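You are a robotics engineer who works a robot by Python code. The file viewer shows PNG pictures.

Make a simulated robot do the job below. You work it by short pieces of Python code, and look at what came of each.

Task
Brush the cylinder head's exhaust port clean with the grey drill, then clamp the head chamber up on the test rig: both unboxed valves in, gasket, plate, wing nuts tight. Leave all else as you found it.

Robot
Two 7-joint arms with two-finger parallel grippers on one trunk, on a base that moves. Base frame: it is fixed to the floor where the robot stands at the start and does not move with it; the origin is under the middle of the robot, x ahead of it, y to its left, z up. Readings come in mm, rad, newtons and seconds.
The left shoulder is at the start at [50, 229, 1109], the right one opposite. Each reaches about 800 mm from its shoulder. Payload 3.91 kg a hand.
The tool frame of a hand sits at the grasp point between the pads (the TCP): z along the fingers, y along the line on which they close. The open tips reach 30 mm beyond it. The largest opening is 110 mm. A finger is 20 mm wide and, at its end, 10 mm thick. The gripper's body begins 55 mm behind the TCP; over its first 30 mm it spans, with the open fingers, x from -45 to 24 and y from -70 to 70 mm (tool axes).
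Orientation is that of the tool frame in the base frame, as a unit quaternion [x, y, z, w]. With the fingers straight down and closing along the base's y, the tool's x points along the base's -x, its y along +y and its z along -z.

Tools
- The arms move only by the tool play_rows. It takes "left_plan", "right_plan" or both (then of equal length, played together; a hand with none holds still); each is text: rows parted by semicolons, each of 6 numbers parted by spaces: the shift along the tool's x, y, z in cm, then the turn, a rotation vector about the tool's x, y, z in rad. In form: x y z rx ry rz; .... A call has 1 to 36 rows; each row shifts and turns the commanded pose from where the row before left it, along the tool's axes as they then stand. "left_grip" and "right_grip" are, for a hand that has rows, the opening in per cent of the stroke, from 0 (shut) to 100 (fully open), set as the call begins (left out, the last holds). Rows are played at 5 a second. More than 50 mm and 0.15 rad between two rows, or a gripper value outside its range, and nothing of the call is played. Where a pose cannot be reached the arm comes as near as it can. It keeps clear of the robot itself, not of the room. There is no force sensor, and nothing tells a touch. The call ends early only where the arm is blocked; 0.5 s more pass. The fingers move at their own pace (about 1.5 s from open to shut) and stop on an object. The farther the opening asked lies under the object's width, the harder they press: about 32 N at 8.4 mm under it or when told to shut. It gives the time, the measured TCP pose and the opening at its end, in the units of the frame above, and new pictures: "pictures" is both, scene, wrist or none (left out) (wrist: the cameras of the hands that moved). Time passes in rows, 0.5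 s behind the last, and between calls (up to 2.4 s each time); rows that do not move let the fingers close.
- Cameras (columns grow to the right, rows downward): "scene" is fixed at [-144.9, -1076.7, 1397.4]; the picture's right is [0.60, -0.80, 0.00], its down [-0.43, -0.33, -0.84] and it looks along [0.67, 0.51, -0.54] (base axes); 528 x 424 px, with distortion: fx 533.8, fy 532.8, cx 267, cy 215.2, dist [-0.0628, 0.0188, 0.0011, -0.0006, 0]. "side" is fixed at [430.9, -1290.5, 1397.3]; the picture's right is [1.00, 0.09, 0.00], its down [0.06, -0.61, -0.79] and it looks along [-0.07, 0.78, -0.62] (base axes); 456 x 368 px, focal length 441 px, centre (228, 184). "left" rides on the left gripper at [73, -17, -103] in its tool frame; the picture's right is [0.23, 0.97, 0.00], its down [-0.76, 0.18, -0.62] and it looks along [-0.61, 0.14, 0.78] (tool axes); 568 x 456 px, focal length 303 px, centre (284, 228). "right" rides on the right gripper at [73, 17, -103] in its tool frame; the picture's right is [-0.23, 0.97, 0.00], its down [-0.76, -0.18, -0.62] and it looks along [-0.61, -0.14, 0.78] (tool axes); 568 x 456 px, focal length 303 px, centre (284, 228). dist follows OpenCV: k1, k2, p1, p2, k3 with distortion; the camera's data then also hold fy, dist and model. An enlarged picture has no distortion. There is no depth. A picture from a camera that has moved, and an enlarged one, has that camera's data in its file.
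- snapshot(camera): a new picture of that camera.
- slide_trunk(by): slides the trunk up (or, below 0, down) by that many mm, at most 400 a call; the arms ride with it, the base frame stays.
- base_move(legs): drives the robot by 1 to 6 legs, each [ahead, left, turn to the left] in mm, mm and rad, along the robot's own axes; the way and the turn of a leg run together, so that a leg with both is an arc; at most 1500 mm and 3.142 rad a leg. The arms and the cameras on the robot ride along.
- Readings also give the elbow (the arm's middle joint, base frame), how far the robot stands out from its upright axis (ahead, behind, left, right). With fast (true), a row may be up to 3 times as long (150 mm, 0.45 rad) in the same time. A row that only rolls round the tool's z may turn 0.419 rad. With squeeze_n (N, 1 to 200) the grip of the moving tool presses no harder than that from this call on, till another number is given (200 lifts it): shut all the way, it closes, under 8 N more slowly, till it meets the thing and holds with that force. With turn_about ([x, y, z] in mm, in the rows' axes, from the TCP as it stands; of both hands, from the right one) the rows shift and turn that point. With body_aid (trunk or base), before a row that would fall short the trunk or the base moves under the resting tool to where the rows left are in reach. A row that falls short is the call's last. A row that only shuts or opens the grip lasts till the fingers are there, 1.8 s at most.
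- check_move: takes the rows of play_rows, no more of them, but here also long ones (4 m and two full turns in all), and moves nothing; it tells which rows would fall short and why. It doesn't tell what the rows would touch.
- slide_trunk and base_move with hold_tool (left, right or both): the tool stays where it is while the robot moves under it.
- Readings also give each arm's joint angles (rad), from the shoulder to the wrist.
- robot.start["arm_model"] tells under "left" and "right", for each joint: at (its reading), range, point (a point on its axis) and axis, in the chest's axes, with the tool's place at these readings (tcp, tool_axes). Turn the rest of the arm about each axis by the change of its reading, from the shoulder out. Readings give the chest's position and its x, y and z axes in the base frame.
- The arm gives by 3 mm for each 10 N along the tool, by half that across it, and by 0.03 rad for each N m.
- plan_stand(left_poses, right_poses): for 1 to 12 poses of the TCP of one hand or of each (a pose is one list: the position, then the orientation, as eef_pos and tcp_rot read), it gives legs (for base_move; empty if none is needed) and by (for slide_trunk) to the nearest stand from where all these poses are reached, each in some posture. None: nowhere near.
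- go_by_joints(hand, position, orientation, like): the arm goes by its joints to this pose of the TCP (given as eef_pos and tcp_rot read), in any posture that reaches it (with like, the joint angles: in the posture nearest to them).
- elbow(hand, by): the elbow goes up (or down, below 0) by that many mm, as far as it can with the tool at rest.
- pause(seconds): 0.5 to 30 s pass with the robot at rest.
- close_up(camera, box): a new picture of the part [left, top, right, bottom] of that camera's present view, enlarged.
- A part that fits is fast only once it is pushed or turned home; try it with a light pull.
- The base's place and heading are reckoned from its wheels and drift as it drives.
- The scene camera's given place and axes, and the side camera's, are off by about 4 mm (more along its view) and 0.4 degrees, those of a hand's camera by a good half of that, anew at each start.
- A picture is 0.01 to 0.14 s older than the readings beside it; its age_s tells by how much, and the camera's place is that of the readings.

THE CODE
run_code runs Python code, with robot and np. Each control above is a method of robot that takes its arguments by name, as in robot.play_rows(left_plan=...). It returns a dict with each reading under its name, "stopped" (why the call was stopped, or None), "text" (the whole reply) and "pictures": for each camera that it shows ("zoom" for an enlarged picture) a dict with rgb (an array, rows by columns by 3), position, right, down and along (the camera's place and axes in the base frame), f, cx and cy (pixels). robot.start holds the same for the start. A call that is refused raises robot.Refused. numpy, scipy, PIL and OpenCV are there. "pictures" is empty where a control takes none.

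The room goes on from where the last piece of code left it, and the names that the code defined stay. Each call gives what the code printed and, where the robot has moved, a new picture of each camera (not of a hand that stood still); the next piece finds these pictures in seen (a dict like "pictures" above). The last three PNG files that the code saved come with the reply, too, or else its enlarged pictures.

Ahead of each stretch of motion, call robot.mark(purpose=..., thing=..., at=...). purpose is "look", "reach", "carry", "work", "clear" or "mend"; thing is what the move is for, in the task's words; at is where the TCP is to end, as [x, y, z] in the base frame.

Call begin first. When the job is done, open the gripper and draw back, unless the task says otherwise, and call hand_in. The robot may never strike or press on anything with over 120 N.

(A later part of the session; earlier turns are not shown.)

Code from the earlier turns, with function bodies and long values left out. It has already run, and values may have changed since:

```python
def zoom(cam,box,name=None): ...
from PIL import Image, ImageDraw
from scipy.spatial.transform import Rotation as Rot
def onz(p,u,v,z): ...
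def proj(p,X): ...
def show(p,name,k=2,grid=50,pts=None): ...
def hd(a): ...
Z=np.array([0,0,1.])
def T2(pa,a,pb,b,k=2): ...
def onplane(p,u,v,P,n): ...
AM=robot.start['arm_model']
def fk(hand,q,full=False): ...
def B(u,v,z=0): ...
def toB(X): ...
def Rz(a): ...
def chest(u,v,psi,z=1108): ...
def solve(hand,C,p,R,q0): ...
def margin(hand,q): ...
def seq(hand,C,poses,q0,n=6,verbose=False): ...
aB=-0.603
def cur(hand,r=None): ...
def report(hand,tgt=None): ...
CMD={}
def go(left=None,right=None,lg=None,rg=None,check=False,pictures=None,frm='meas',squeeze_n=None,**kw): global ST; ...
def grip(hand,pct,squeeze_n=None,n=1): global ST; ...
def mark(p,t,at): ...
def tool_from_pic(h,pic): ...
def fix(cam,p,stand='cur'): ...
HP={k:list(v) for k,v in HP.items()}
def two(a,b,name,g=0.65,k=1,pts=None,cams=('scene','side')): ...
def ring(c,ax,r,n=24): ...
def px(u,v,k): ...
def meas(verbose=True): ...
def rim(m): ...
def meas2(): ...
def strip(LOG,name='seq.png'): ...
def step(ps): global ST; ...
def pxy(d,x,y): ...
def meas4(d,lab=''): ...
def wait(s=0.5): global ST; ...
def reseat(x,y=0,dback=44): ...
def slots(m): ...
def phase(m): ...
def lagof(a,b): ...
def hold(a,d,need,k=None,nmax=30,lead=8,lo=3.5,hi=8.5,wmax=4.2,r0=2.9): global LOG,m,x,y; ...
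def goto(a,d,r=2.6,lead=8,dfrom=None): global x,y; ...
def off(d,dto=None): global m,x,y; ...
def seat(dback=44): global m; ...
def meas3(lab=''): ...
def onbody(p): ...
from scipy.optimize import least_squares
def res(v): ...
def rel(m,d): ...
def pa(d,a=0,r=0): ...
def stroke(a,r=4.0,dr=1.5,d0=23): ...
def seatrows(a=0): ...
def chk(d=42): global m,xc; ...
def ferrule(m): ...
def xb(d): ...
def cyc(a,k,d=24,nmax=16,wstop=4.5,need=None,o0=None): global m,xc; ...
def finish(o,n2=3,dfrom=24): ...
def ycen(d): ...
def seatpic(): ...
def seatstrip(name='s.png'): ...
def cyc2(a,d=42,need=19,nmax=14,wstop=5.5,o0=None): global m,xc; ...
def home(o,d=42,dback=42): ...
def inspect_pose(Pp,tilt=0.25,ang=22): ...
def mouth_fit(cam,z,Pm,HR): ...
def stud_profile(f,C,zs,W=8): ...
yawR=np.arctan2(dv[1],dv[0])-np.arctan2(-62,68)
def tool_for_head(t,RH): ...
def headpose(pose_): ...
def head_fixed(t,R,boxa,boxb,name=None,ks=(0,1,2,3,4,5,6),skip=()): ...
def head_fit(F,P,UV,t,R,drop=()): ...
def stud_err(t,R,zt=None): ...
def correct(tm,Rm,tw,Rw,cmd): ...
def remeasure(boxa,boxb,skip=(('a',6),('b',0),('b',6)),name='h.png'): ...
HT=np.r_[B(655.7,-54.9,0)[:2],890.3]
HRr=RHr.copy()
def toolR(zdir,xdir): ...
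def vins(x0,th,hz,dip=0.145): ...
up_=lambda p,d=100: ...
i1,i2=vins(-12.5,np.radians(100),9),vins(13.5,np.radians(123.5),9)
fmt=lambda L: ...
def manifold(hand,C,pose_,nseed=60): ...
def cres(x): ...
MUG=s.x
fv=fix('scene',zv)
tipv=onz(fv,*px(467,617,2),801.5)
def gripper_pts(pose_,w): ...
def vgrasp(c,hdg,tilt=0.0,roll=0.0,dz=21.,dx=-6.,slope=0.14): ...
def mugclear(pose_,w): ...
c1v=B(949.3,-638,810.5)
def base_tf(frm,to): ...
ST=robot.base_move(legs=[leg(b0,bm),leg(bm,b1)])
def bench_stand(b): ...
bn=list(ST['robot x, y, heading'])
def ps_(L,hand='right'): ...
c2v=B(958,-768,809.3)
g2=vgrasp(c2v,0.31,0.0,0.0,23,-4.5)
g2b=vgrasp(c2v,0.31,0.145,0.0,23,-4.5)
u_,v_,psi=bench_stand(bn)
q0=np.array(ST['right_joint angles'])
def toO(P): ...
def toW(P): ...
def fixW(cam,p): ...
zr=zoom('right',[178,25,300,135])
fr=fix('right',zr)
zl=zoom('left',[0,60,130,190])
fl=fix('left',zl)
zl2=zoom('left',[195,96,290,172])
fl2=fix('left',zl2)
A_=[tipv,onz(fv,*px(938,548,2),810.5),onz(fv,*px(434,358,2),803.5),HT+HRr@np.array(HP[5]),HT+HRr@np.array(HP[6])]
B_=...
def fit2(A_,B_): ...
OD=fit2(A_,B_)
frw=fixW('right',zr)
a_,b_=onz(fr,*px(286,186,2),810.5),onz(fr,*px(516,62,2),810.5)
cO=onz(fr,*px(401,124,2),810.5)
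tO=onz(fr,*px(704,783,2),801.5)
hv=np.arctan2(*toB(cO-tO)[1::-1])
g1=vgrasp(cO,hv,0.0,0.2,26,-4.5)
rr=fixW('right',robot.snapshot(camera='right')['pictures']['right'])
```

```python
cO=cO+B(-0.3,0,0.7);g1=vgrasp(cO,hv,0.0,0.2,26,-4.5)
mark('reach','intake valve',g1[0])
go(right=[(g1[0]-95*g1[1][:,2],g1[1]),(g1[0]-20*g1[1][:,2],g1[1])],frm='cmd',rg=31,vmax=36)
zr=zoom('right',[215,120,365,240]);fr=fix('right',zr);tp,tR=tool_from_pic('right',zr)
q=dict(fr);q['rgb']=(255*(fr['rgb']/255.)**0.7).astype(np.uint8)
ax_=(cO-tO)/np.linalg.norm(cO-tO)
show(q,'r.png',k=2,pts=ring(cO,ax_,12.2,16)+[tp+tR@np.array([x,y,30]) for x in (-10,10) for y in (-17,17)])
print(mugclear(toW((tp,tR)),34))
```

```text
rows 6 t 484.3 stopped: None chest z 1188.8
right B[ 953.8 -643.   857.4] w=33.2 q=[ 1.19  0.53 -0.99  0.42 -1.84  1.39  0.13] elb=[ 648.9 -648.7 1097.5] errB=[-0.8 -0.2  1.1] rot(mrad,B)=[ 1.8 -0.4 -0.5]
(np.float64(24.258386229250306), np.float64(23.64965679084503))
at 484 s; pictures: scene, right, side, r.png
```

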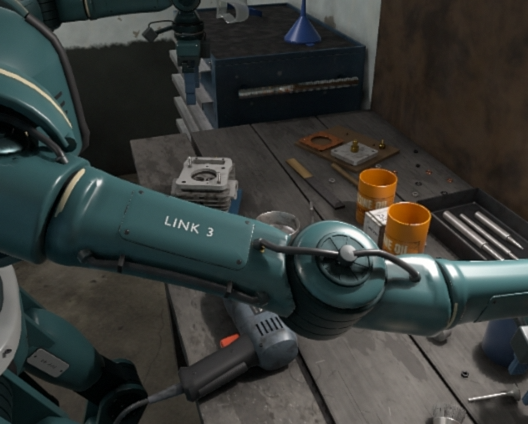

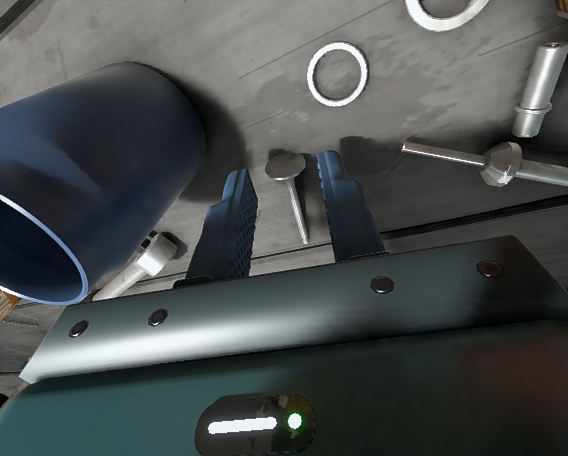

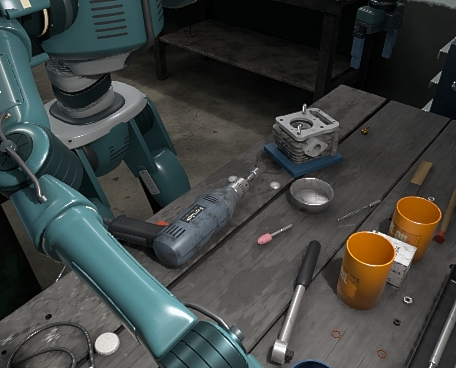

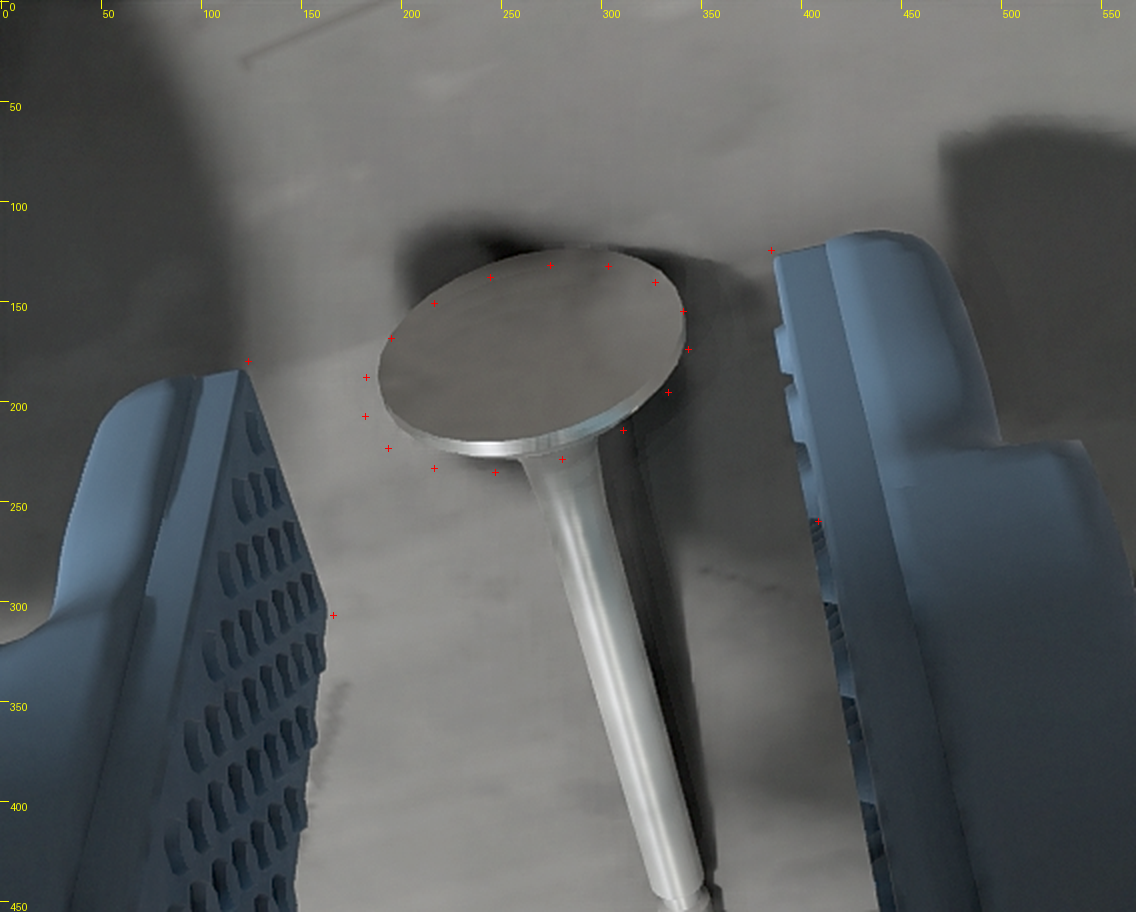

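```python
pts=[(378,372),(395,330),(440,290),(510,258),(580,247),(645,260),(680,300),(683,345),(660,385),(610,415),(550,436),(490,441),(430,432),(390,405)]
def disc_fit(f,pts,c0,ax,zb=799.3,k=2):
    # a disc of unknown radius that stands on the bench
    def r_(x):
        c=np.array([x[0],x[1],zb+x[2]*np.sqrt(1-ax[2]**2)]);return [np.linalg.norm(onplane(f,*px(u,v,k),c,ax)-c)-x[2] for u,v in pts]
    s=least_squares(r_,[c0[0],c0[1],11.5]);x=s.x;return np.array([x[0],x[1],zb+x[2]*np.sqrt(1-ax[2]**2)]),x[2],np.abs(s.fun).max()
cf,rf,e=disc_fit(fr,pts,cO,ax_);print(toB(cf),rf,e,'in tool',tR.T@(cf-tp))
cO=cf-0.7*ax_;g1=vgrasp(cO,hv,0.0,0.2,26,-4.5);err=tp-CMD['right'][0];print(toB(err),mugclear(toW(g1),33))
tg=(g1[0]-0.6*err,g1[1])
go(right=[tg],frm='cmd',vmax=12)
zr=zoom('right',[215,120,365,240]);fr=fix('right',zr);tp,tR=tool_from_pic('right',zr)
q=dict(fr);q['rgb']=(255*(fr['rgb']/255.)**0.7).astype(np.uint8);show(q,'r.png',k=2,pts=ring(cf,ax_,rf,16));print(tR.T@(cO-tp),mugclear(toW((tp,tR)),33))
```

```text
[ 953.4 -634.2  810.7] 11.481669596710777 0.5505525085952048 in tool [-1.6 -0.8 47.9]
[-2.1 -1.7  1.1] (np.float64(4.942092435771681), np.float64(2.403190912472155))
rows 4 t 485.6 stopped: None chest z 1190.0
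right B[ 955.4 -636.3  836.6] w=33.2 q=[ 1.22  0.4  -0.84  0.15 -2.    1.33 -0.01] elb=[ 664.8 -607.7 1104.4] errB=[-1.8  2.7  1.2] rot(mrad,B)=[-2.1 -1.2 -0.7]
[-2.6  3.5 24.6] (np.float64(1.1524710887220806), np.float64(1.7721590420392204))
at 486 s; pictures: scene, right, side, r.png
```

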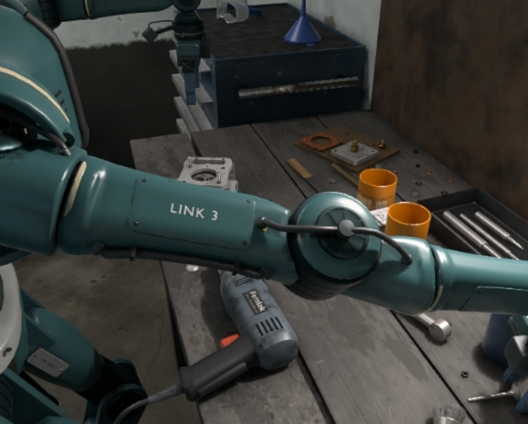

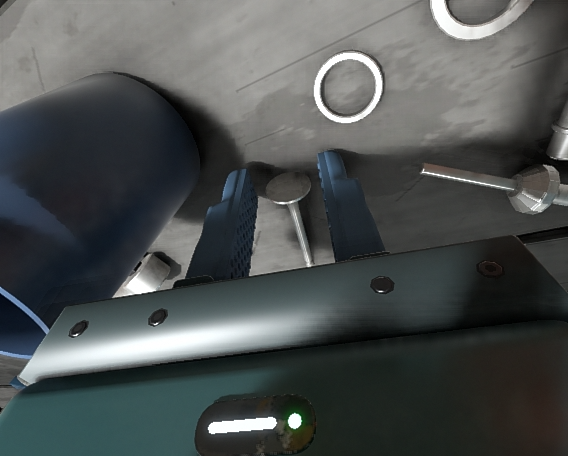

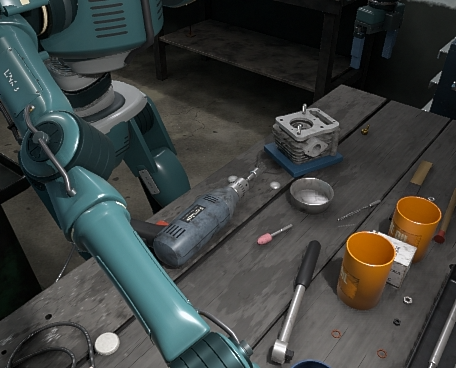

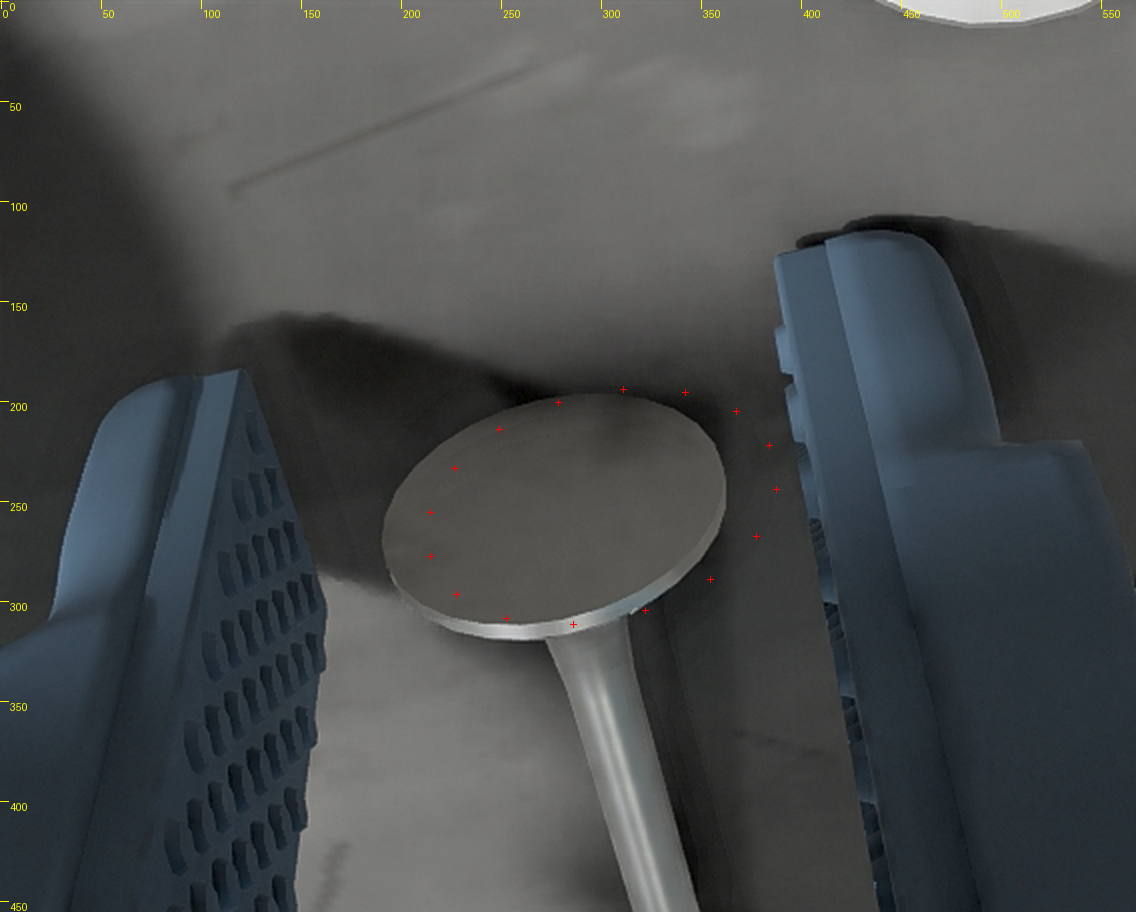

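```python
grip('right',0,squeeze_n=12,n=1)
if 19<ST['right_gripper_width']<25:
    p0,R0_=CMD['right'];lift=(p0-120*R0_[:,2]+B(-25,0,0),R0_)
    mark('carry','intake valve',lift[0])
    go(right=[(p0-30*R0_[:,2]+B(-3,-1,0),R0_),lift],frm='cmd',blend=15)
zr=zoom('right',[215,120,365,270]);fr=fix('right',zr)
q=dict(fr);q['rgb']=(255*(fr['rgb']/255.)**0.7).astype(np.uint8);show(q,'r.png',k=2)
```

```text
stopped: None
right B[ 953.4 -638.1  835.1] w=22.1 q=[ 1.22  0.4  -0.84  0.17 -2.    1.33  0.  ] elb=[ 663.  -611.2 1101.8] errB=[-3.7  0.9 -0.3] rot(mrad,B)=[-2.5  0.7 -0.5]
rows 5 t 488.6 stopped: None chest z 1190.2
right B[ 927.1 -661.2  955.2] w=22.1 q=[ 1.15  0.74 -0.8   0.88 -1.93  1.66  0.33] elb=[ 620.9 -705.9 1107.3] errB=[0.3 0.8 2.2] rot(mrad,B)=[-0.5  1.1 -0.4]
at 489 s; pictures: scene, right, side, r.png
```

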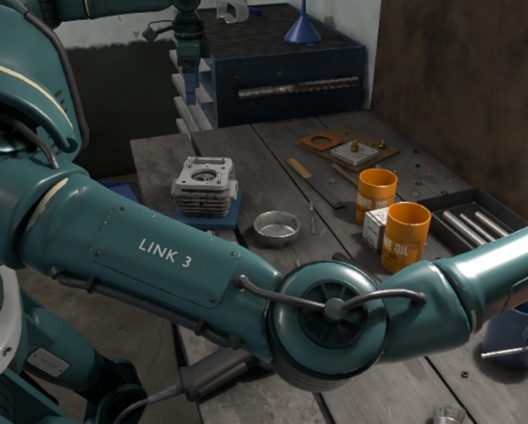

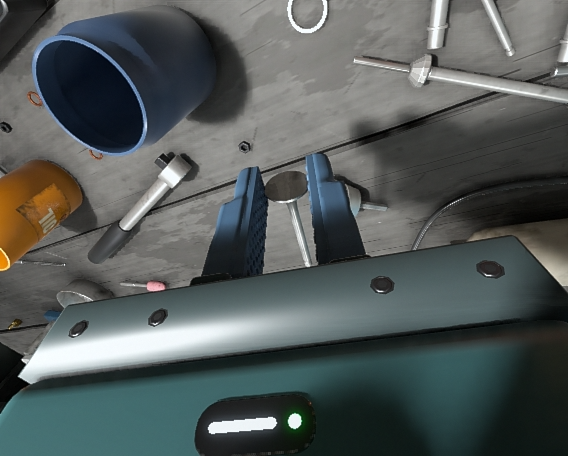

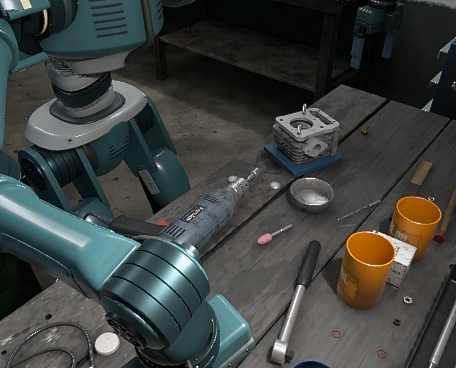

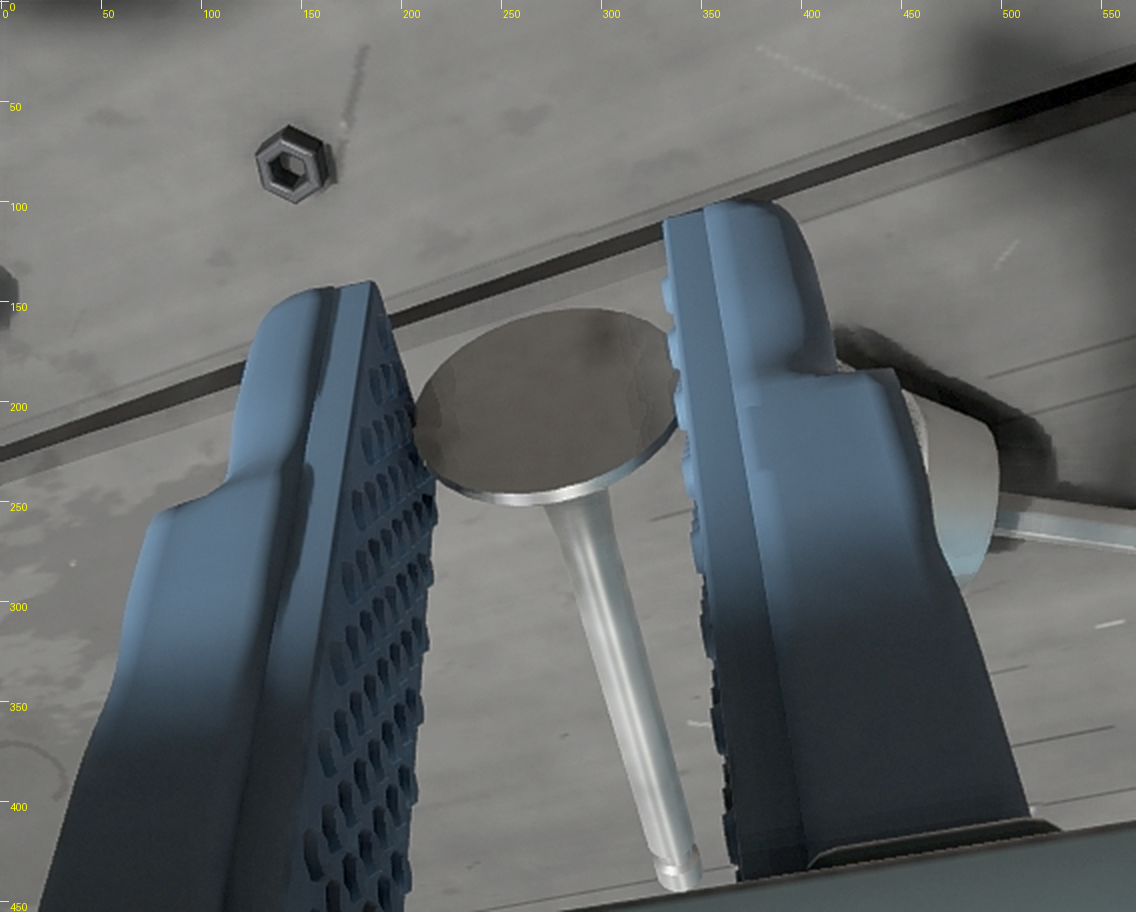

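```python
def toolcam(hand,z):
    f=dict(fix(hand,z));tp,tR=tool_from_pic(hand,z);f['position']=tR.T@(f['position']-tp)
    for k in('right','down','along'): f[k]=tR.T@f[k]
    return f
def valve_in_hand(ft,pts,tip,r,L=66.5,k=2,extra=()):
    def un(x): a=np.array([-1,x[3],x[4]]);return x[:3],a/np.linalg.norm(a)
    def r_(x):
        c,a=un(x);o=[np.linalg.norm(onplane(ft,*px(u,v,k),c,a)-c)-r for u,v in pts]
        return np.r_[o,(proj(ft,c+L*a)-px(*tip,k))*0.4,c[1]*1.0]
    s=least_squares(r_,[-3,0,25,0,0.14]);c,a=un(s.x);print('face',c,'stem dir',a.round(3).tolist(),'res %.2f'%np.abs(s.fun).max());return c,a
ft=toolcam('right',zr)
vc,va=valve_in_hand(ft,[(414,420),(425,385),(455,352),(500,324),(550,311),(590,309),(635,318),(665,340),(655,441),(620,467),(570,487),(530,493),(480,489),(440,470),(420,445)],(682,876),11.5)
def valve_pose(x0,th,hz,vc,va):
    # tool pose that holds the valve upright over a seat with its face hz above the deck
    zt=np.array([0,0,1.]);e1=zt-(zt@va)*va;e1/=np.linalg.norm(e1);At=np.stack([va,e1,np.cross(va,e1)],1)
    h=hd(yawR+th);Aw=np.stack([-Z,h,np.cross(-Z,h)],1);R=Aw@At.T
    return HT+HRr@np.array([x0,0,hz])-R@vc,R
def headclear(pose_,w):
    P=[[x,y,zz] for x in np.linspace(-24,24,5) for y in np.linspace(-56,56,15) for zz in (-55,-75,-100)]+[[-45,y,zz] for y in (-20,0,20) for zz in (-55,-90)]
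    Fg=[[x,s*(w/2+t_*k_),zz] for x in (-10,0,10) for s in (-1,1) for k_ in (0,.5,1) for t_,zz in ((10,30),(10,20),(10,10),(10,0),(16,-5),(16,-15),(16,-25),(16,-40),(20,-54))]
    out=[]
    for PP in (P,Fg):
        H=np.array([HRr.T@(pose_[0]+pose_[1]@np.array(p,float)-HT) for p in PP])
        dx=np.maximum(np.abs(H[:,0])-57,0);dy=np.maximum(np.maximum(-50-H[:,1],H[:,1]-76),0);d=np.sqrt(dx**2+dy**2+np.maximum(H[:,2],0)**2).min()
        ds=min(np.hypot(np.maximum(np.hypot(H[:,0]-a,H[:,1]-b)-3.8,0),np.maximum(H[:,2]-23,0)).min() for a,b in ((34,-31),(-34,31)))
        out+=[round(d,1),round(ds,1)]
    return out
for th in (90,95,100,105): print(th,[headclear(valve_pose(-12.5,np.radians(th),hz,vc,va),w) for hz,w in ((12,23),(12,29))])
for st_ in [(298,-314.5,0.114,1190),(325,-322,0.27,1190)]:
    print(st_)
    for el,q in manifold('right',chest(*st_),valve_pose(-12.5,np.radians(100),40,vc,va),40)[::2]: print('  ',el.round(),np.array2string(q,precision=2),'m %.2f'%margin('right',q).min())
```

```text
face [-2.  -0.2 26.7] stem dir [-0.991, -0.002, 0.136] res 0.63
90 [[np.float64(33.9), np.float64(45.9), np.float64(3.6), np.float64(15.0)], [np.float64(33.9), np.float64(45.9), np.float64(3.6), np.float64(12.0)]]
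95 [[np.float64(28.7), np.float64(42.1), np.float64(3.6), np.float64(12.3)], [np.float64(28.7), np.float64(42.1), np.float64(3.6), np.float64(9.4)]]
100 [[np.float64(22.9), np.float64(38.3), np.float64(3.6), np.float64(9.2)], [np.float64(22.9), np.float64(38.3), np.float64(3.6), np.float64(6.2)]]
105 [[np.float64(17.8), np.float64(35.1), np.float64(3.6), np.float64(5.4)], [np.float64(17.8), np.float64(35.1), np.float64(3.6), np.float64(2.4)]]
(298, -314.5, 0.114, 1190)
   [ 424. -493.  887.] [ 0.13 -0.08 -0.8   1.74  0.83 -0.62  2.39] m 0.33
   [ 382. -455.  890.] [ 0.01 -0.22 -0.65  1.74  0.83 -0.77  2.18] m 0.18
   [ 372. -445.  893.] [-0.03 -0.26 -0.61  1.74  0.83 -0.81  2.13] m 0.14
   [ 492. -534.  903.] [ 0.36  0.09 -1.04  1.74  0.71 -0.42  2.81] m 0.20
   [ 555. -556.  938.] [ 0.6   0.19 -1.31  1.74  0.27 -0.29 -2.78] m 0.22
   [ 608. -559.  988.] [ 0.85  0.22 -1.58  1.74 -0.4  -0.31 -1.87] m 0.63
   [ 619. -557. 1001.] [ 0.91  0.22 -1.64  1.74 -0.51 -0.33 -1.7 ] m 0.62
   [ 633. -553. 1019.] [ 0.99  0.21 -1.73  1.74 -0.63 -0.38 -1.5 ] m 0.61
   [ 661. -532. 1072.] [ 1.21  0.15 -1.96  1.74 -0.8  -0.53 -1.11] m 0.55
   [ 425. -493.  887.] [ 0.14 -0.07 -0.8   1.74 -2.31  0.62 -0.74] m 0.33
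   [ 392. -465.  888.] [ 0.04 -0.18 -0.69  1.74 -2.3   0.73 -0.91] m 0.22
   [ 475. -526.  897.] [ 0.3   0.06 -0.98  1.74 -2.39  0.46 -0.45] m 0.46
   [ 493. -535.  903.] [ 0.36  0.1  -1.05  1.74 -2.44  0.41 -0.32] m 0.42
   [ 524. -548.  918.] [ 0.47  0.15 -1.17  1.74 -2.6   0.34 -0.04] m 0.26
   [ 544. -554.  931.] [ 0.55  0.18 -1.26  1.74 -2.77  0.3   0.21] m 0.10
(325, -322, 0.27, 1190)
   [ 454. -511.  881.] [ 0.03  0.   -0.77  1.89  0.63 -0.56  2.57] m 0.41
   [ 435. -499.  881.] [-0.02 -0.05 -0.71  1.89  0.67 -0.61  2.46] m 0.35
   [ 419. -487.  883.] [-0.06 -0.1  -0.67  1.89  0.69 -0.66  2.37] m 0.30
   [ 384. -458.  892.] [-0.15 -0.23 -0.56  1.89  0.72 -0.76  2.18] m 0.17
   [ 599. -559.  928.] [ 0.5   0.3  -1.27  1.89 -0.11 -0.39 -2.46] m 0.54
   [ 642. -558.  960.] [ 0.69  0.33 -1.47  1.89 -0.4  -0.44 -2.01] m 0.62
   [ 657. -555.  975.] [ 0.77  0.34 -1.54  1.89 -0.48 -0.47 -1.86] m 0.62
   [ 690. -542. 1014.] [ 0.96  0.32 -1.74  1.89 -0.63 -0.57 -1.54] m 0.62
   [ 698. -537. 1025.] [ 1.01  0.31 -1.8   1.89 -0.66 -0.6  -1.47] m 0.62
   [ 731. -487. 1108.] [ 1.34  0.18 -2.14  1.89 -0.73 -0.83 -1.05] m 0.42
   [ 471. -520.  882.] [ 0.08  0.05 -0.82  1.89 -2.56  0.53 -0.46] m 0.30
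   [ 489. -529.  884.] [ 0.13  0.1  -0.88  1.89 -2.62  0.49 -0.34] m 0.24
   [ 394. -467.  888.] [-0.13 -0.2  -0.59  1.89 -2.42  0.73 -0.91] m 0.21
   [ 537. -547.  897.] [ 0.28  0.2  -1.03  1.89 -2.84  0.41  0.05] m 0.02
   [ 665. -552.  983.] [ 0.81  0.34 -1.59  1.89  2.61  0.49  1.37] m 0.25
at 489 s; pictures: none, as the robot has not moved
```

```python
import inspect
ps=robot.snapshot(camera='scene')['pictures']['scene'];pd_=robot.snapshot(camera='side')['pictures']['side']
two(fix('scene',ps),fix('side',pd_),'a.png')
pl=robot.snapshot(camera='left')['pictures']['left'];pr=robot.snapshot(camera='right')['pictures']['right']
two(pl,pr,'b.png')
```

```text
at 489 s; pictures: a.png, b.png
```

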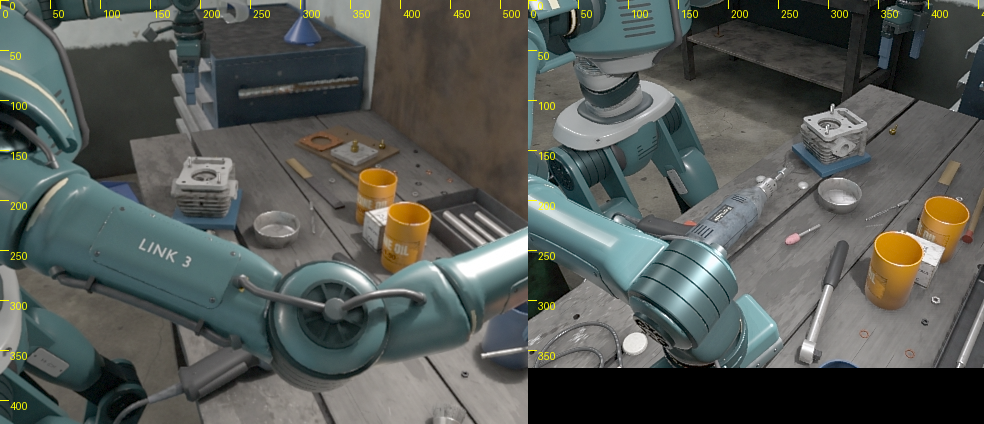

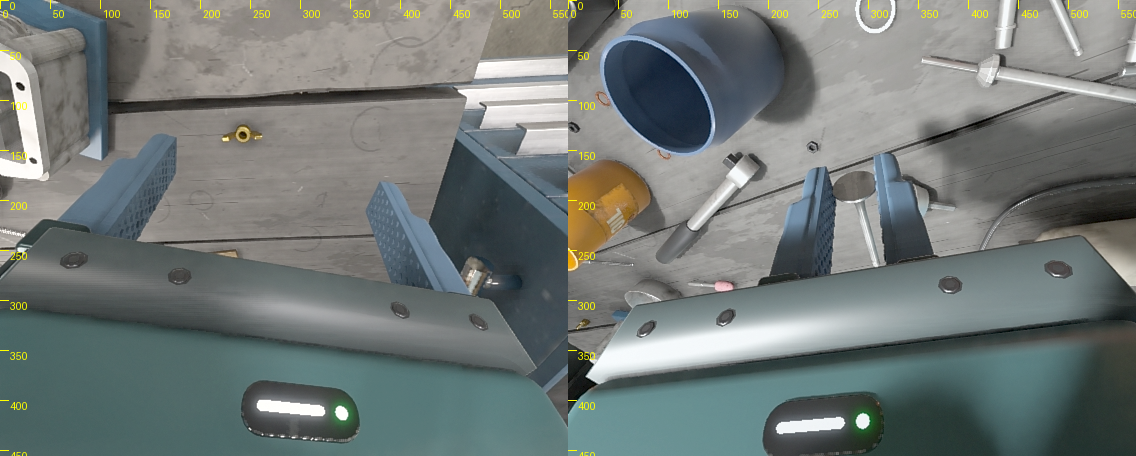

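```python
def Cnow(): return np.array(ST['chest position'],float),np.array(ST['chest axes'],float).T
print(Cnow()[1].round(3))
C=(np.array(ST['chest position']),Rz(ST['robot x, y, heading'][2]))
q0=np.array(ST['right_joint angles'])
def FKW(hand,C,q):
    p,R=fk(hand,q);return C[0]+C[1]@p,C[1]@R
print(toB(FKW('right',C,q0)[0]),toB(cur('right')[0]))
for th in (95,100):
    hv=toO(valve_pose(-12.5,np.radians(th),105,vc,va))
    print(th,toB(hv[0]),hv[1].round(2).tolist())
    q1,e=solve('right',C,hv[0],hv[1],np.array([1.21,0.15,-1.96,1.74,-0.8,-0.53,-1.11]));print(q1.round(2),e,margin('right',q1).min())
    print(fmt(seq('right',C,[toO(valve_pose(-12.5,np.radians(th),h,vc,va)) for h in (75,40,11)],q1,verbose=True)))
    for t in np.linspace(0,1,11):
        q=q0+(q1-q0)*t;p,R=FKW('right',C,q)
        el=C[0]+C[1]@fk('right',q,True)[2][3];wr=p-190*R[:,2]
        print('%.1f'%t,'tcp',toB(p).round(0),'tip',toB(p+R@(vc+66.5*va)).round(0),'wrist',toB(wr).round(0),'elb',toB(el).round(0))
print(AM['right']['range'])
```

```text
[[ 0.9  0.5  0. ]
 [-0.5  0.9  0. ]
 [ 0.   0.   1. ]]
[ 926.7 -664.1  954.6] [ 927.1 -661.2  955.2]
95 [ 637.9  -72.4 1000.9] [[0.1, 0.62, 0.77], [0.09, -0.78, 0.62], [0.99, 0.0, -0.14]]
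[ 1.4  0.1 -2.   1.9 -0.5 -0.7 -1.2] 0.001505267593707076 0.5170150121425819
right [ 1.31  0.11 -1.98  1.84 -0.59 -0.69 -1.2 ] err 0.0 elbow [ 673.2 -518.8 1103.7]
right [ 1.22  0.11 -2.    1.76 -0.71 -0.67 -1.16] err 0.0 elbow [ 663.7 -518.7 1076.1]
right [ 1.15  0.1  -2.01  1.69 -0.81 -0.65 -1.11] err 0.0 elbow [ 654.2 -518.1 1054.6]
0/0.51 0/0.51 0/0.50
0.0 tcp [ 927. -664.  955.] tip [ 862. -642.  919.] wrist [ 918. -700. 1141.] elb [ 619. -709. 1107.]
0.1 tcp [ 961. -564.  964.] tip [ 903. -557.  915.] wrist [ 923. -627. 1139.] elb [ 631. -691. 1106.]
0.2 tcp [ 971. -459.  980.] tip [ 924. -459.  919.] wrist [ 916. -554. 1135.] elb [ 641. -673. 1105.]
0.3 tcp [ 956. -357. 1000.] tip [ 922. -357.  931.] wrist [ 898. -484. 1128.] elb [ 650. -654. 1106.]
0.4 tcp [ 921. -266. 1021.] tip [ 898. -261.  948.] wrist [ 869. -421. 1119.] elb [ 658. -634. 1107.]
0.5 tcp [ 872. -192. 1039.] tip [ 859. -179.  965.] wrist [ 832. -365. 1107.] elb [ 665. -615. 1109.]
0.6 tcp [ 819. -136. 1052.] tip [ 811. -114.  979.] wrist [ 787. -319. 1093.] elb [ 670. -596. 1112.]
0.7 tcp [ 766.  -98. 1056.] tip [761. -69. 985.] wrist [ 738. -285. 1077.] elb [ 674. -576. 1115.]
0.8 tcp [ 718.  -75. 1049.] tip [716. -43. 979.] wrist [ 686. -262. 1060.] elb [ 677. -557. 1119.]
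0.9 tcp [ 675.  -66. 1030.] tip [677. -35. 960.] wrist [ 633. -251. 1043.] elb [ 679. -538. 1124.]
1.0 tcp [ 638.  -72. 1001.] tip [645. -47. 929.] wrist [ 583. -253. 1027.] elb [ 679. -519. 1129.]
100 [ 640.2  -72.9 1000.9] [[0.1, 0.69, 0.72], [0.09, -0.72, 0.68], [0.99, 0.0, -0.14]]
[ 1.4  0.1 -2.   1.9 -0.6 -0.6 -1.2] 0.0011479390726675343 0.5463271391869593
right [ 1.32  0.14 -1.97  1.81 -0.68 -0.56 -1.14] err 0.0 elbow [ 673.8 -528.4 1104.5]
right [ 1.21  0.14 -1.97  1.73 -0.81 -0.53 -1.09] err 0.0 elbow [ 663.3 -529.2 1073.9]
right [ 1.12  0.14 -1.96  1.66 -0.93 -0.5  -1.04] err 0.0 elbow [ 652.3 -529.4 1049.8]
0/0.55 0/0.54 0/0.54
0.0 tcp [ 927. -664.  955.] tip [ 862. -642.  919.] wrist [ 918. -700. 1141.] elb [ 619. -709. 1107.]
0.1 tcp [ 960. -569.  963.] tip [ 901. -561.  915.] wrist [ 923. -629. 1139.] elb [ 631. -692. 1106.]
0.2 tcp [ 970. -468.  977.] tip [ 921. -469.  917.] wrist [ 916. -558. 1135.] elb [ 641. -674. 1106.]
0.3 tcp [ 957. -369.  994.] tip [ 921. -372.  926.] wrist [ 900. -491. 1129.] elb [ 649. -656. 1107.]
0.4 tcp [ 924. -281. 1012.] tip [ 900. -279.  939.] wrist [ 873. -429. 1120.] elb [ 657. -638. 1109.]
0.5 tcp [ 878. -207. 1028.] tip [ 863. -198.  954.] wrist [ 838. -374. 1108.] elb [ 664. -619. 1111.]
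0.6 tcp [ 825. -149. 1040.] tip [ 816. -132.  965.] wrist [ 796. -329. 1094.] elb [ 669. -601. 1114.]
0.7 tcp [ 772. -108. 1044.] tip [767. -84. 972.] wrist [ 749. -294. 1078.] elb [ 674. -582. 1118.]
0.8 tcp [ 722.  -83. 1040.] tip [720. -54. 969.] wrist [ 700. -270. 1061.] elb [ 677. -564. 1122.]
0.9 tcp [ 678.  -71. 1025.] tip [679. -42. 954.] wrist [ 650. -258. 1044.] elb [ 679. -546. 1127.]
1.0 tcp [ 640.  -73. 1001.] tip [645. -47. 929.] wrist [ 601. -257. 1027.] elb [ 680. -528. 1132.]
[[-1.15192, 2.96706], [-0.40143, 2.56563], [-2.56563, 2.56563], [0.03491, 2.51327], [-2.86234, 2.86234], [-2.00713, 2.00713], [-3.00197, 3.00197]]
at 489 s; pictures: none, as the robot has not moved
```

```python
TH1=np.radians(97)
hv=toO(valve_pose(-12.5,TH1,100,vc,va))
q1,e=solve('right',C,hv[0],hv[1],np.array([1.21,0.15,-1.96,1.74,-0.8,-0.53,-1.11]))
mark('carry','intake valve',hv[0])
go(right=[up_(CMD['right'],40)],frm='cmd')
ST=robot.go_by_joints(hand='right',position=list(map(float,hv[0])),orientation=list(map(float,Rot.from_matrix(hv[1]).as_quat())),like=list(map(float,q1)))
CMD['right']=hv;print(ST['stopped'],ST['clock'],ST['chest position']);report('right',hv)
```

```text
rows 1 t 489.3 stopped: None chest z 1190.2
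right B[ 928.3 -661.2  994.3] w=22.1 q=[ 1.23  0.75 -0.81  0.88 -1.92  1.73  0.35] elb=[ 627.1 -708.5 1122.8] errB=[1.4 0.8 1.3] rot(mrad,B)=[-0.5  1.1 -0.4]
None 493.6 [68.6, -428.7, 1189.6]
right B[639.4 -72.9 996.4] w=22.1 q=[ 1.37  0.14 -1.95  1.88 -0.53 -0.64 -1.22] elb=[ 676.6 -521.6 1122.4] errB=[ 0.6 -0.3  0.5] rot(mrad,B)=[0.7 4.5 3.4]
at 494 s; pictures: scene, right, side
```

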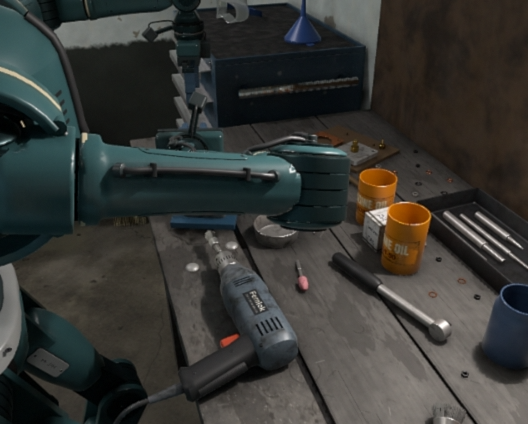

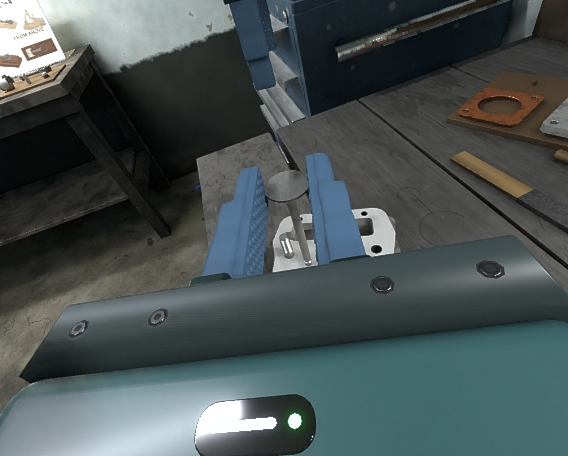

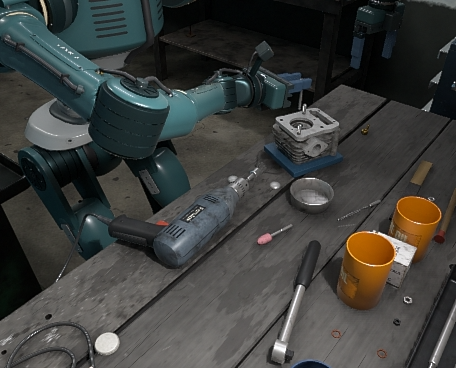

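```python
zs=zoom('side',[262,66,338,142]);zr=zoom('right',[245,155,385,280])
pW=toW(cur('right'))
face=pW[0]+pW[1]@vc;tip=face+66.5*pW[1]@va
print('face head',HRr.T@(face-HT),'tip',HRr.T@(tip-HT))
seat=[HT+HRr@np.array([-12.5,0,zz]) for zz in (0,-13)]
studs=[HT+HRr@np.array([a,b,23]) for a,b in ((34,-31),(-34,31))]
pts=[face,tip]+seat+studs+[HT+HRr@np.array([h[0],h[1],0]) for h in HP]
show(fixW('side',zs),'a.png',k=2,pts=pts);show(fixW('right',zr),'b.png',k=2,pts=pts)
print(HP)
pl=robot.snapshot(camera='left')['pictures']['left'];print([proj(fixW('left',pl),p).round() for p in pts])
```

```text
face head [-11.9  -0.1 100.4] tip [-12.2  -0.1  33.9]
Traceback (most recent call last):
  File "code159", line 7, in <module>
    pts=[face,tip]+seat+studs+[HT+HRr@np.array([h[0],h[1],0]) for h in HP]
                                                ~^^^
TypeError: 'int' object is not subscriptable
at 494 s; pictures: 823_zoom.png, 824_zoom.png
```

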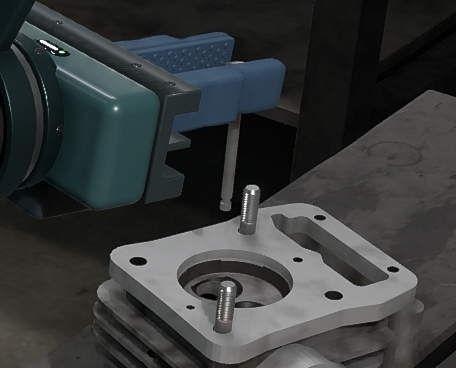

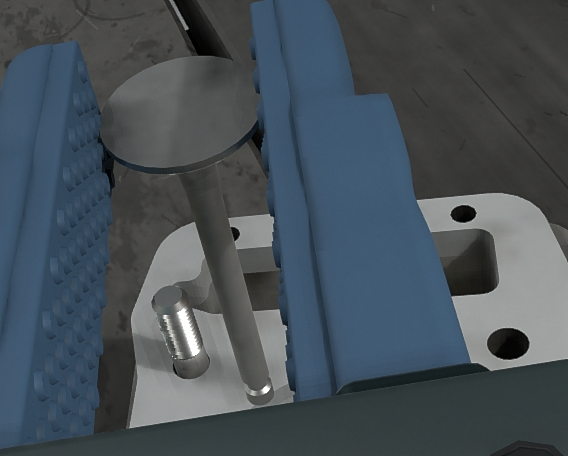

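```python
print(HP)
HPl=[np.array(v) for v in HP.values()] if isinstance(HP,dict) else HP
pts=[face,tip]+seat+studs+[HT+HRr@np.array([h[0],h[1],0]) for h in HPl]
show(fixW('side',zs),'a.png',k=2,pts=pts);show(fixW('right',zr),'b.png',k=2,pts=pts)
pl=robot.snapshot(camera='left')['pictures']['left'];print([proj(fixW('left',pl),p).round() for p in pts])
Image.fromarray(pl['rgb']).save('c.png')
```

```text
{0: [-34, -31, 0], 1: [34, -31, 0], 2: [34, 31, 0], 3: [-34, 31, 0], 4: [-0.1, 35.9, 0], 5: [27.9, 69.9, 0], 6: [-28.1, 69.9, 0], 7: [11.9, -32.9, 0]}
[array([-360.,  130.]), array([-159.,   85.]), array([-98.,  71.]), array([-79.,  67.]), array([-162.,  136.]), array([-87.,  60.]), array([-178.,   12.]), array([-124.,  124.]), array([-23., 151.]), array([-52.,  53.]), array([-28., 109.]), array([ 34., 160.]), array([21., 86.]), array([-143.,   91.])]
at 494 s; pictures: a.png, b.png, c.png
```

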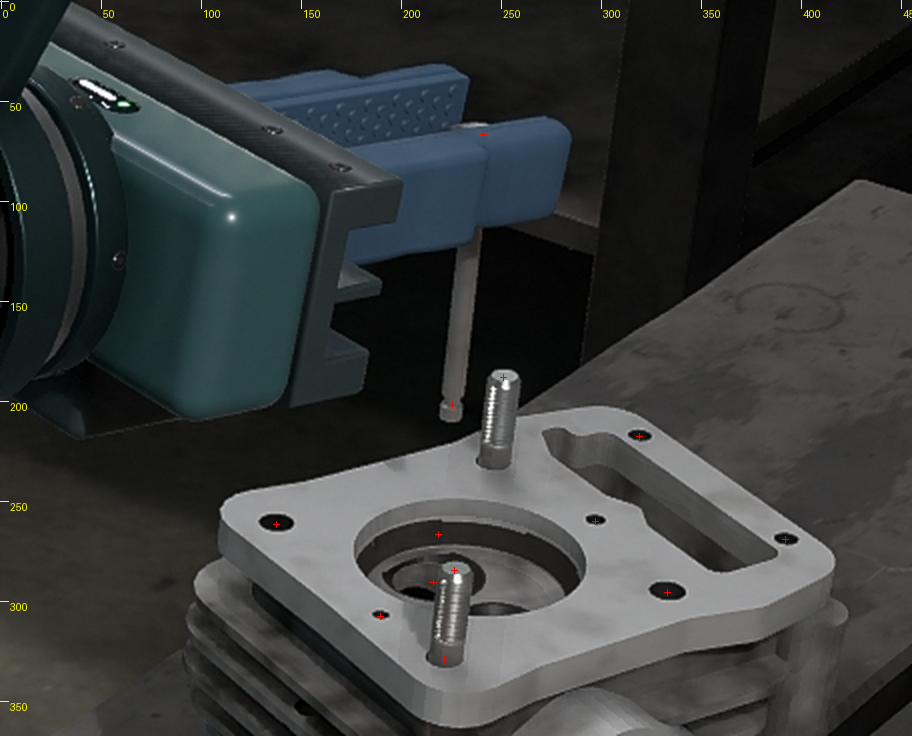

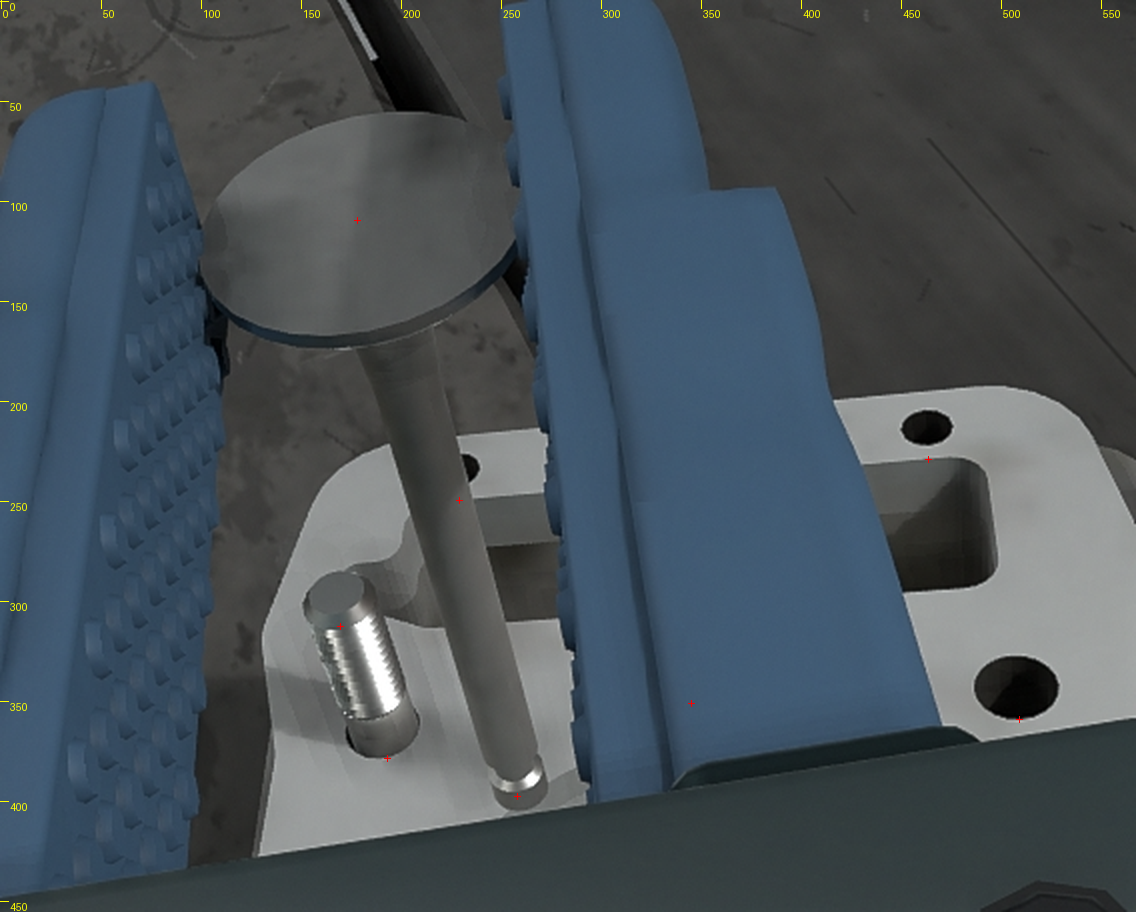

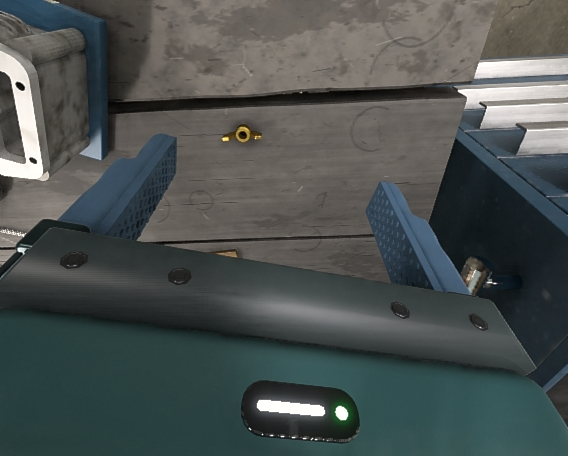

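```python
def H2W(x): return HT+HRr@np.array(x,float)
def W2H(X): return HRr.T@(np.array(X)-HT)
def camat(ft,pose_):
    f=dict(ft);f['position']=pose_[0]+pose_[1]@ft['position']
    for k in('right','down','along'): f[k]=pose_[1]@ft[k]
    return f
def handfit(hand,z,obs,fixedobs,p0,k=2,sr=0.006,sp=4.0,lines=()):
    # obs: (world point, pixel) in the hand camera; fixedobs: (fixed cam, tool point, pixel); lines: (cam, tool a, tool b, pixel)
    ft=toolcam(hand,z)
    def un(x): return p0[0]+x[:3],Rot.from_rotvec(x[3:]).as_matrix()@p0[1]
    def r_(x):
        P=un(x);f=camat(ft,P);o=[]
        for X,uv in obs: o+=list((proj(f,X)-px(*uv,k))/f['f']*np.linalg.norm(X-f['position'])/0.25)
        for c,tp,uv in fixedobs:
            X=P[0]+P[1]@tp;o+=list((proj(c,X)-px(*uv,k))/c['f']*np.linalg.norm(X-c['position'])/0.35)
        for c,ta,tb,uv in lines:
            A_=proj(c,P[0]+P[1]@ta);B_=proj(c,P[0]+P[1]@tb);d=(B_-A_)/np.linalg.norm(B_-A_);e=px(*uv,k)-A_
            o.append((d[0]*e[1]-d[1]*e[0])/c['f']*np.linalg.norm(P[0]-c['position'])/0.3)
        return np.r_[o,x[:3]/sp,x[3:]/sr]
    s=least_squares(r_,np.zeros(6));print('d(head)',(HRr.T@s.x[:3]).round(2).tolist(),'rot mrad',(1000*HRr.T@s.x[3:]).round(1).tolist(),'res',s.fun.round(1).tolist())
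    return un(s.x)
fs=fixW('side',zs);vt=vc+66.5*va
obs=[(H2W([27.9,69.9,0]),(927,427)),(H2W([34,31,0]),(1016,687)),(H2W([-34,31,23]),(337,598)),(H2W([-34,31,0]),(382,730)),(H2W([-28.1,69.9,0]),(454,469))]
Pt=handfit('right',zr,obs,[(fs,vt,(451,414))],pW,lines=[(fs,vc,vt,(468.5,232))])
print('face',W2H(Pt[0]+Pt[1]@vc),'tip',W2H(Pt[0]+Pt[1]@vt))
Pt2=handfit('right',zr,obs,[],pW)
print('face',W2H(Pt2[0]+Pt2[1]@vc),'tip',W2H(Pt2[0]+Pt2[1]@vt))
```

```text
d(head) [0.37, -0.56, -2.01] rot mrad [-11.8, -0.7, 0.1] res [-0.7, 0.4, 0.5, 0.5, -0.4, -0.2, 0.3, -0.2, 0.3, 1.0, -2.5, 1.2, 0.9, -0.1, -0.2, -0.5, -1.2, 1.6, 0.0]
face [-11.6  -0.7  98.1] tip [-11.8  -1.5  31.6]
d(head) [0.42, -0.89, -2.53] rot mrad [-7.6, 0.2, -0.3] res [-0.5, 0.2, 0.7, 0.0, -0.6, -0.8, 0.2, -0.4, 0.3, 1.0, -0.1, -0.2, -0.6, -0.7, 1.1, -0.0]
face [-11.5  -1.   97.7] tip [-11.8  -1.6  31.2]
at 494 s; pictures: none, as the robot has not moved
```

```python
def set_corr(hand,Ptrue):
    c=toW(CMD[hand]);CORR[hand]=(c[0]-Ptrue[0],c[1]@Ptrue[1].T)
def cmd_for(hand,P): return toO((P[0]+CORR[hand][0],CORR[hand][1]@P[1]))
CORR={}
Pm=(Pt[0]+HRr@np.array([0,0.2,0]),Rot.from_rotvec(HRr@np.array([0.003,0,0])).as_matrix()@Pt[1])
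set_corr('right',Pm)
t1=cmd_for('right',valve_pose(-12.5,TH1,46,vc,va))
print(headclear(valve_pose(-12.5,TH1,46,vc,va),23),headclear(valve_pose(-12.5,TH1,12,vc,va),30))
mark('carry','intake valve',t1[0])
go(right=[t1],frm='cmd',vmax=18)
zs=zoom('side',[262,76,338,152]);zr=zoom('right',[245,155,385,280])
Pn=valve_pose(-12.5,TH1,46,vc,va)
pts=[Pn[0]+Pn[1]@vc,Pn[0]+Pn[1]@vt]+seat+studs+[H2W(h) for h in HPl]
show(fixW('side',zs),'a.png',k=2,pts=pts);show(camat(toolcam('right',zr),Pn)|{'rgb':(255*(zr['rgb']/255.)**0.7).astype(np.uint8)},'b.png',k=2,pts=pts)
```

```text
[np.float64(36.6), np.float64(45.4), np.float64(37.6), np.float64(22.6)] [np.float64(26.5), np.float64(40.5), np.float64(3.6), np.float64(8.1)]
rows 5 t 495.1 stopped: None chest z 1189.6
right B[637.9 -71.9 945.3] w=22.1 q=[ 1.21  0.14 -1.96  1.77 -0.72 -0.6  -1.18] elb=[ 663.7 -528.7 1075.8] errB=[-0.1 -0.1  1.8] rot(mrad,B)=[-1.8  4.   0.9]
at 495 s; pictures: scene, right, side, a.png, b.png
```

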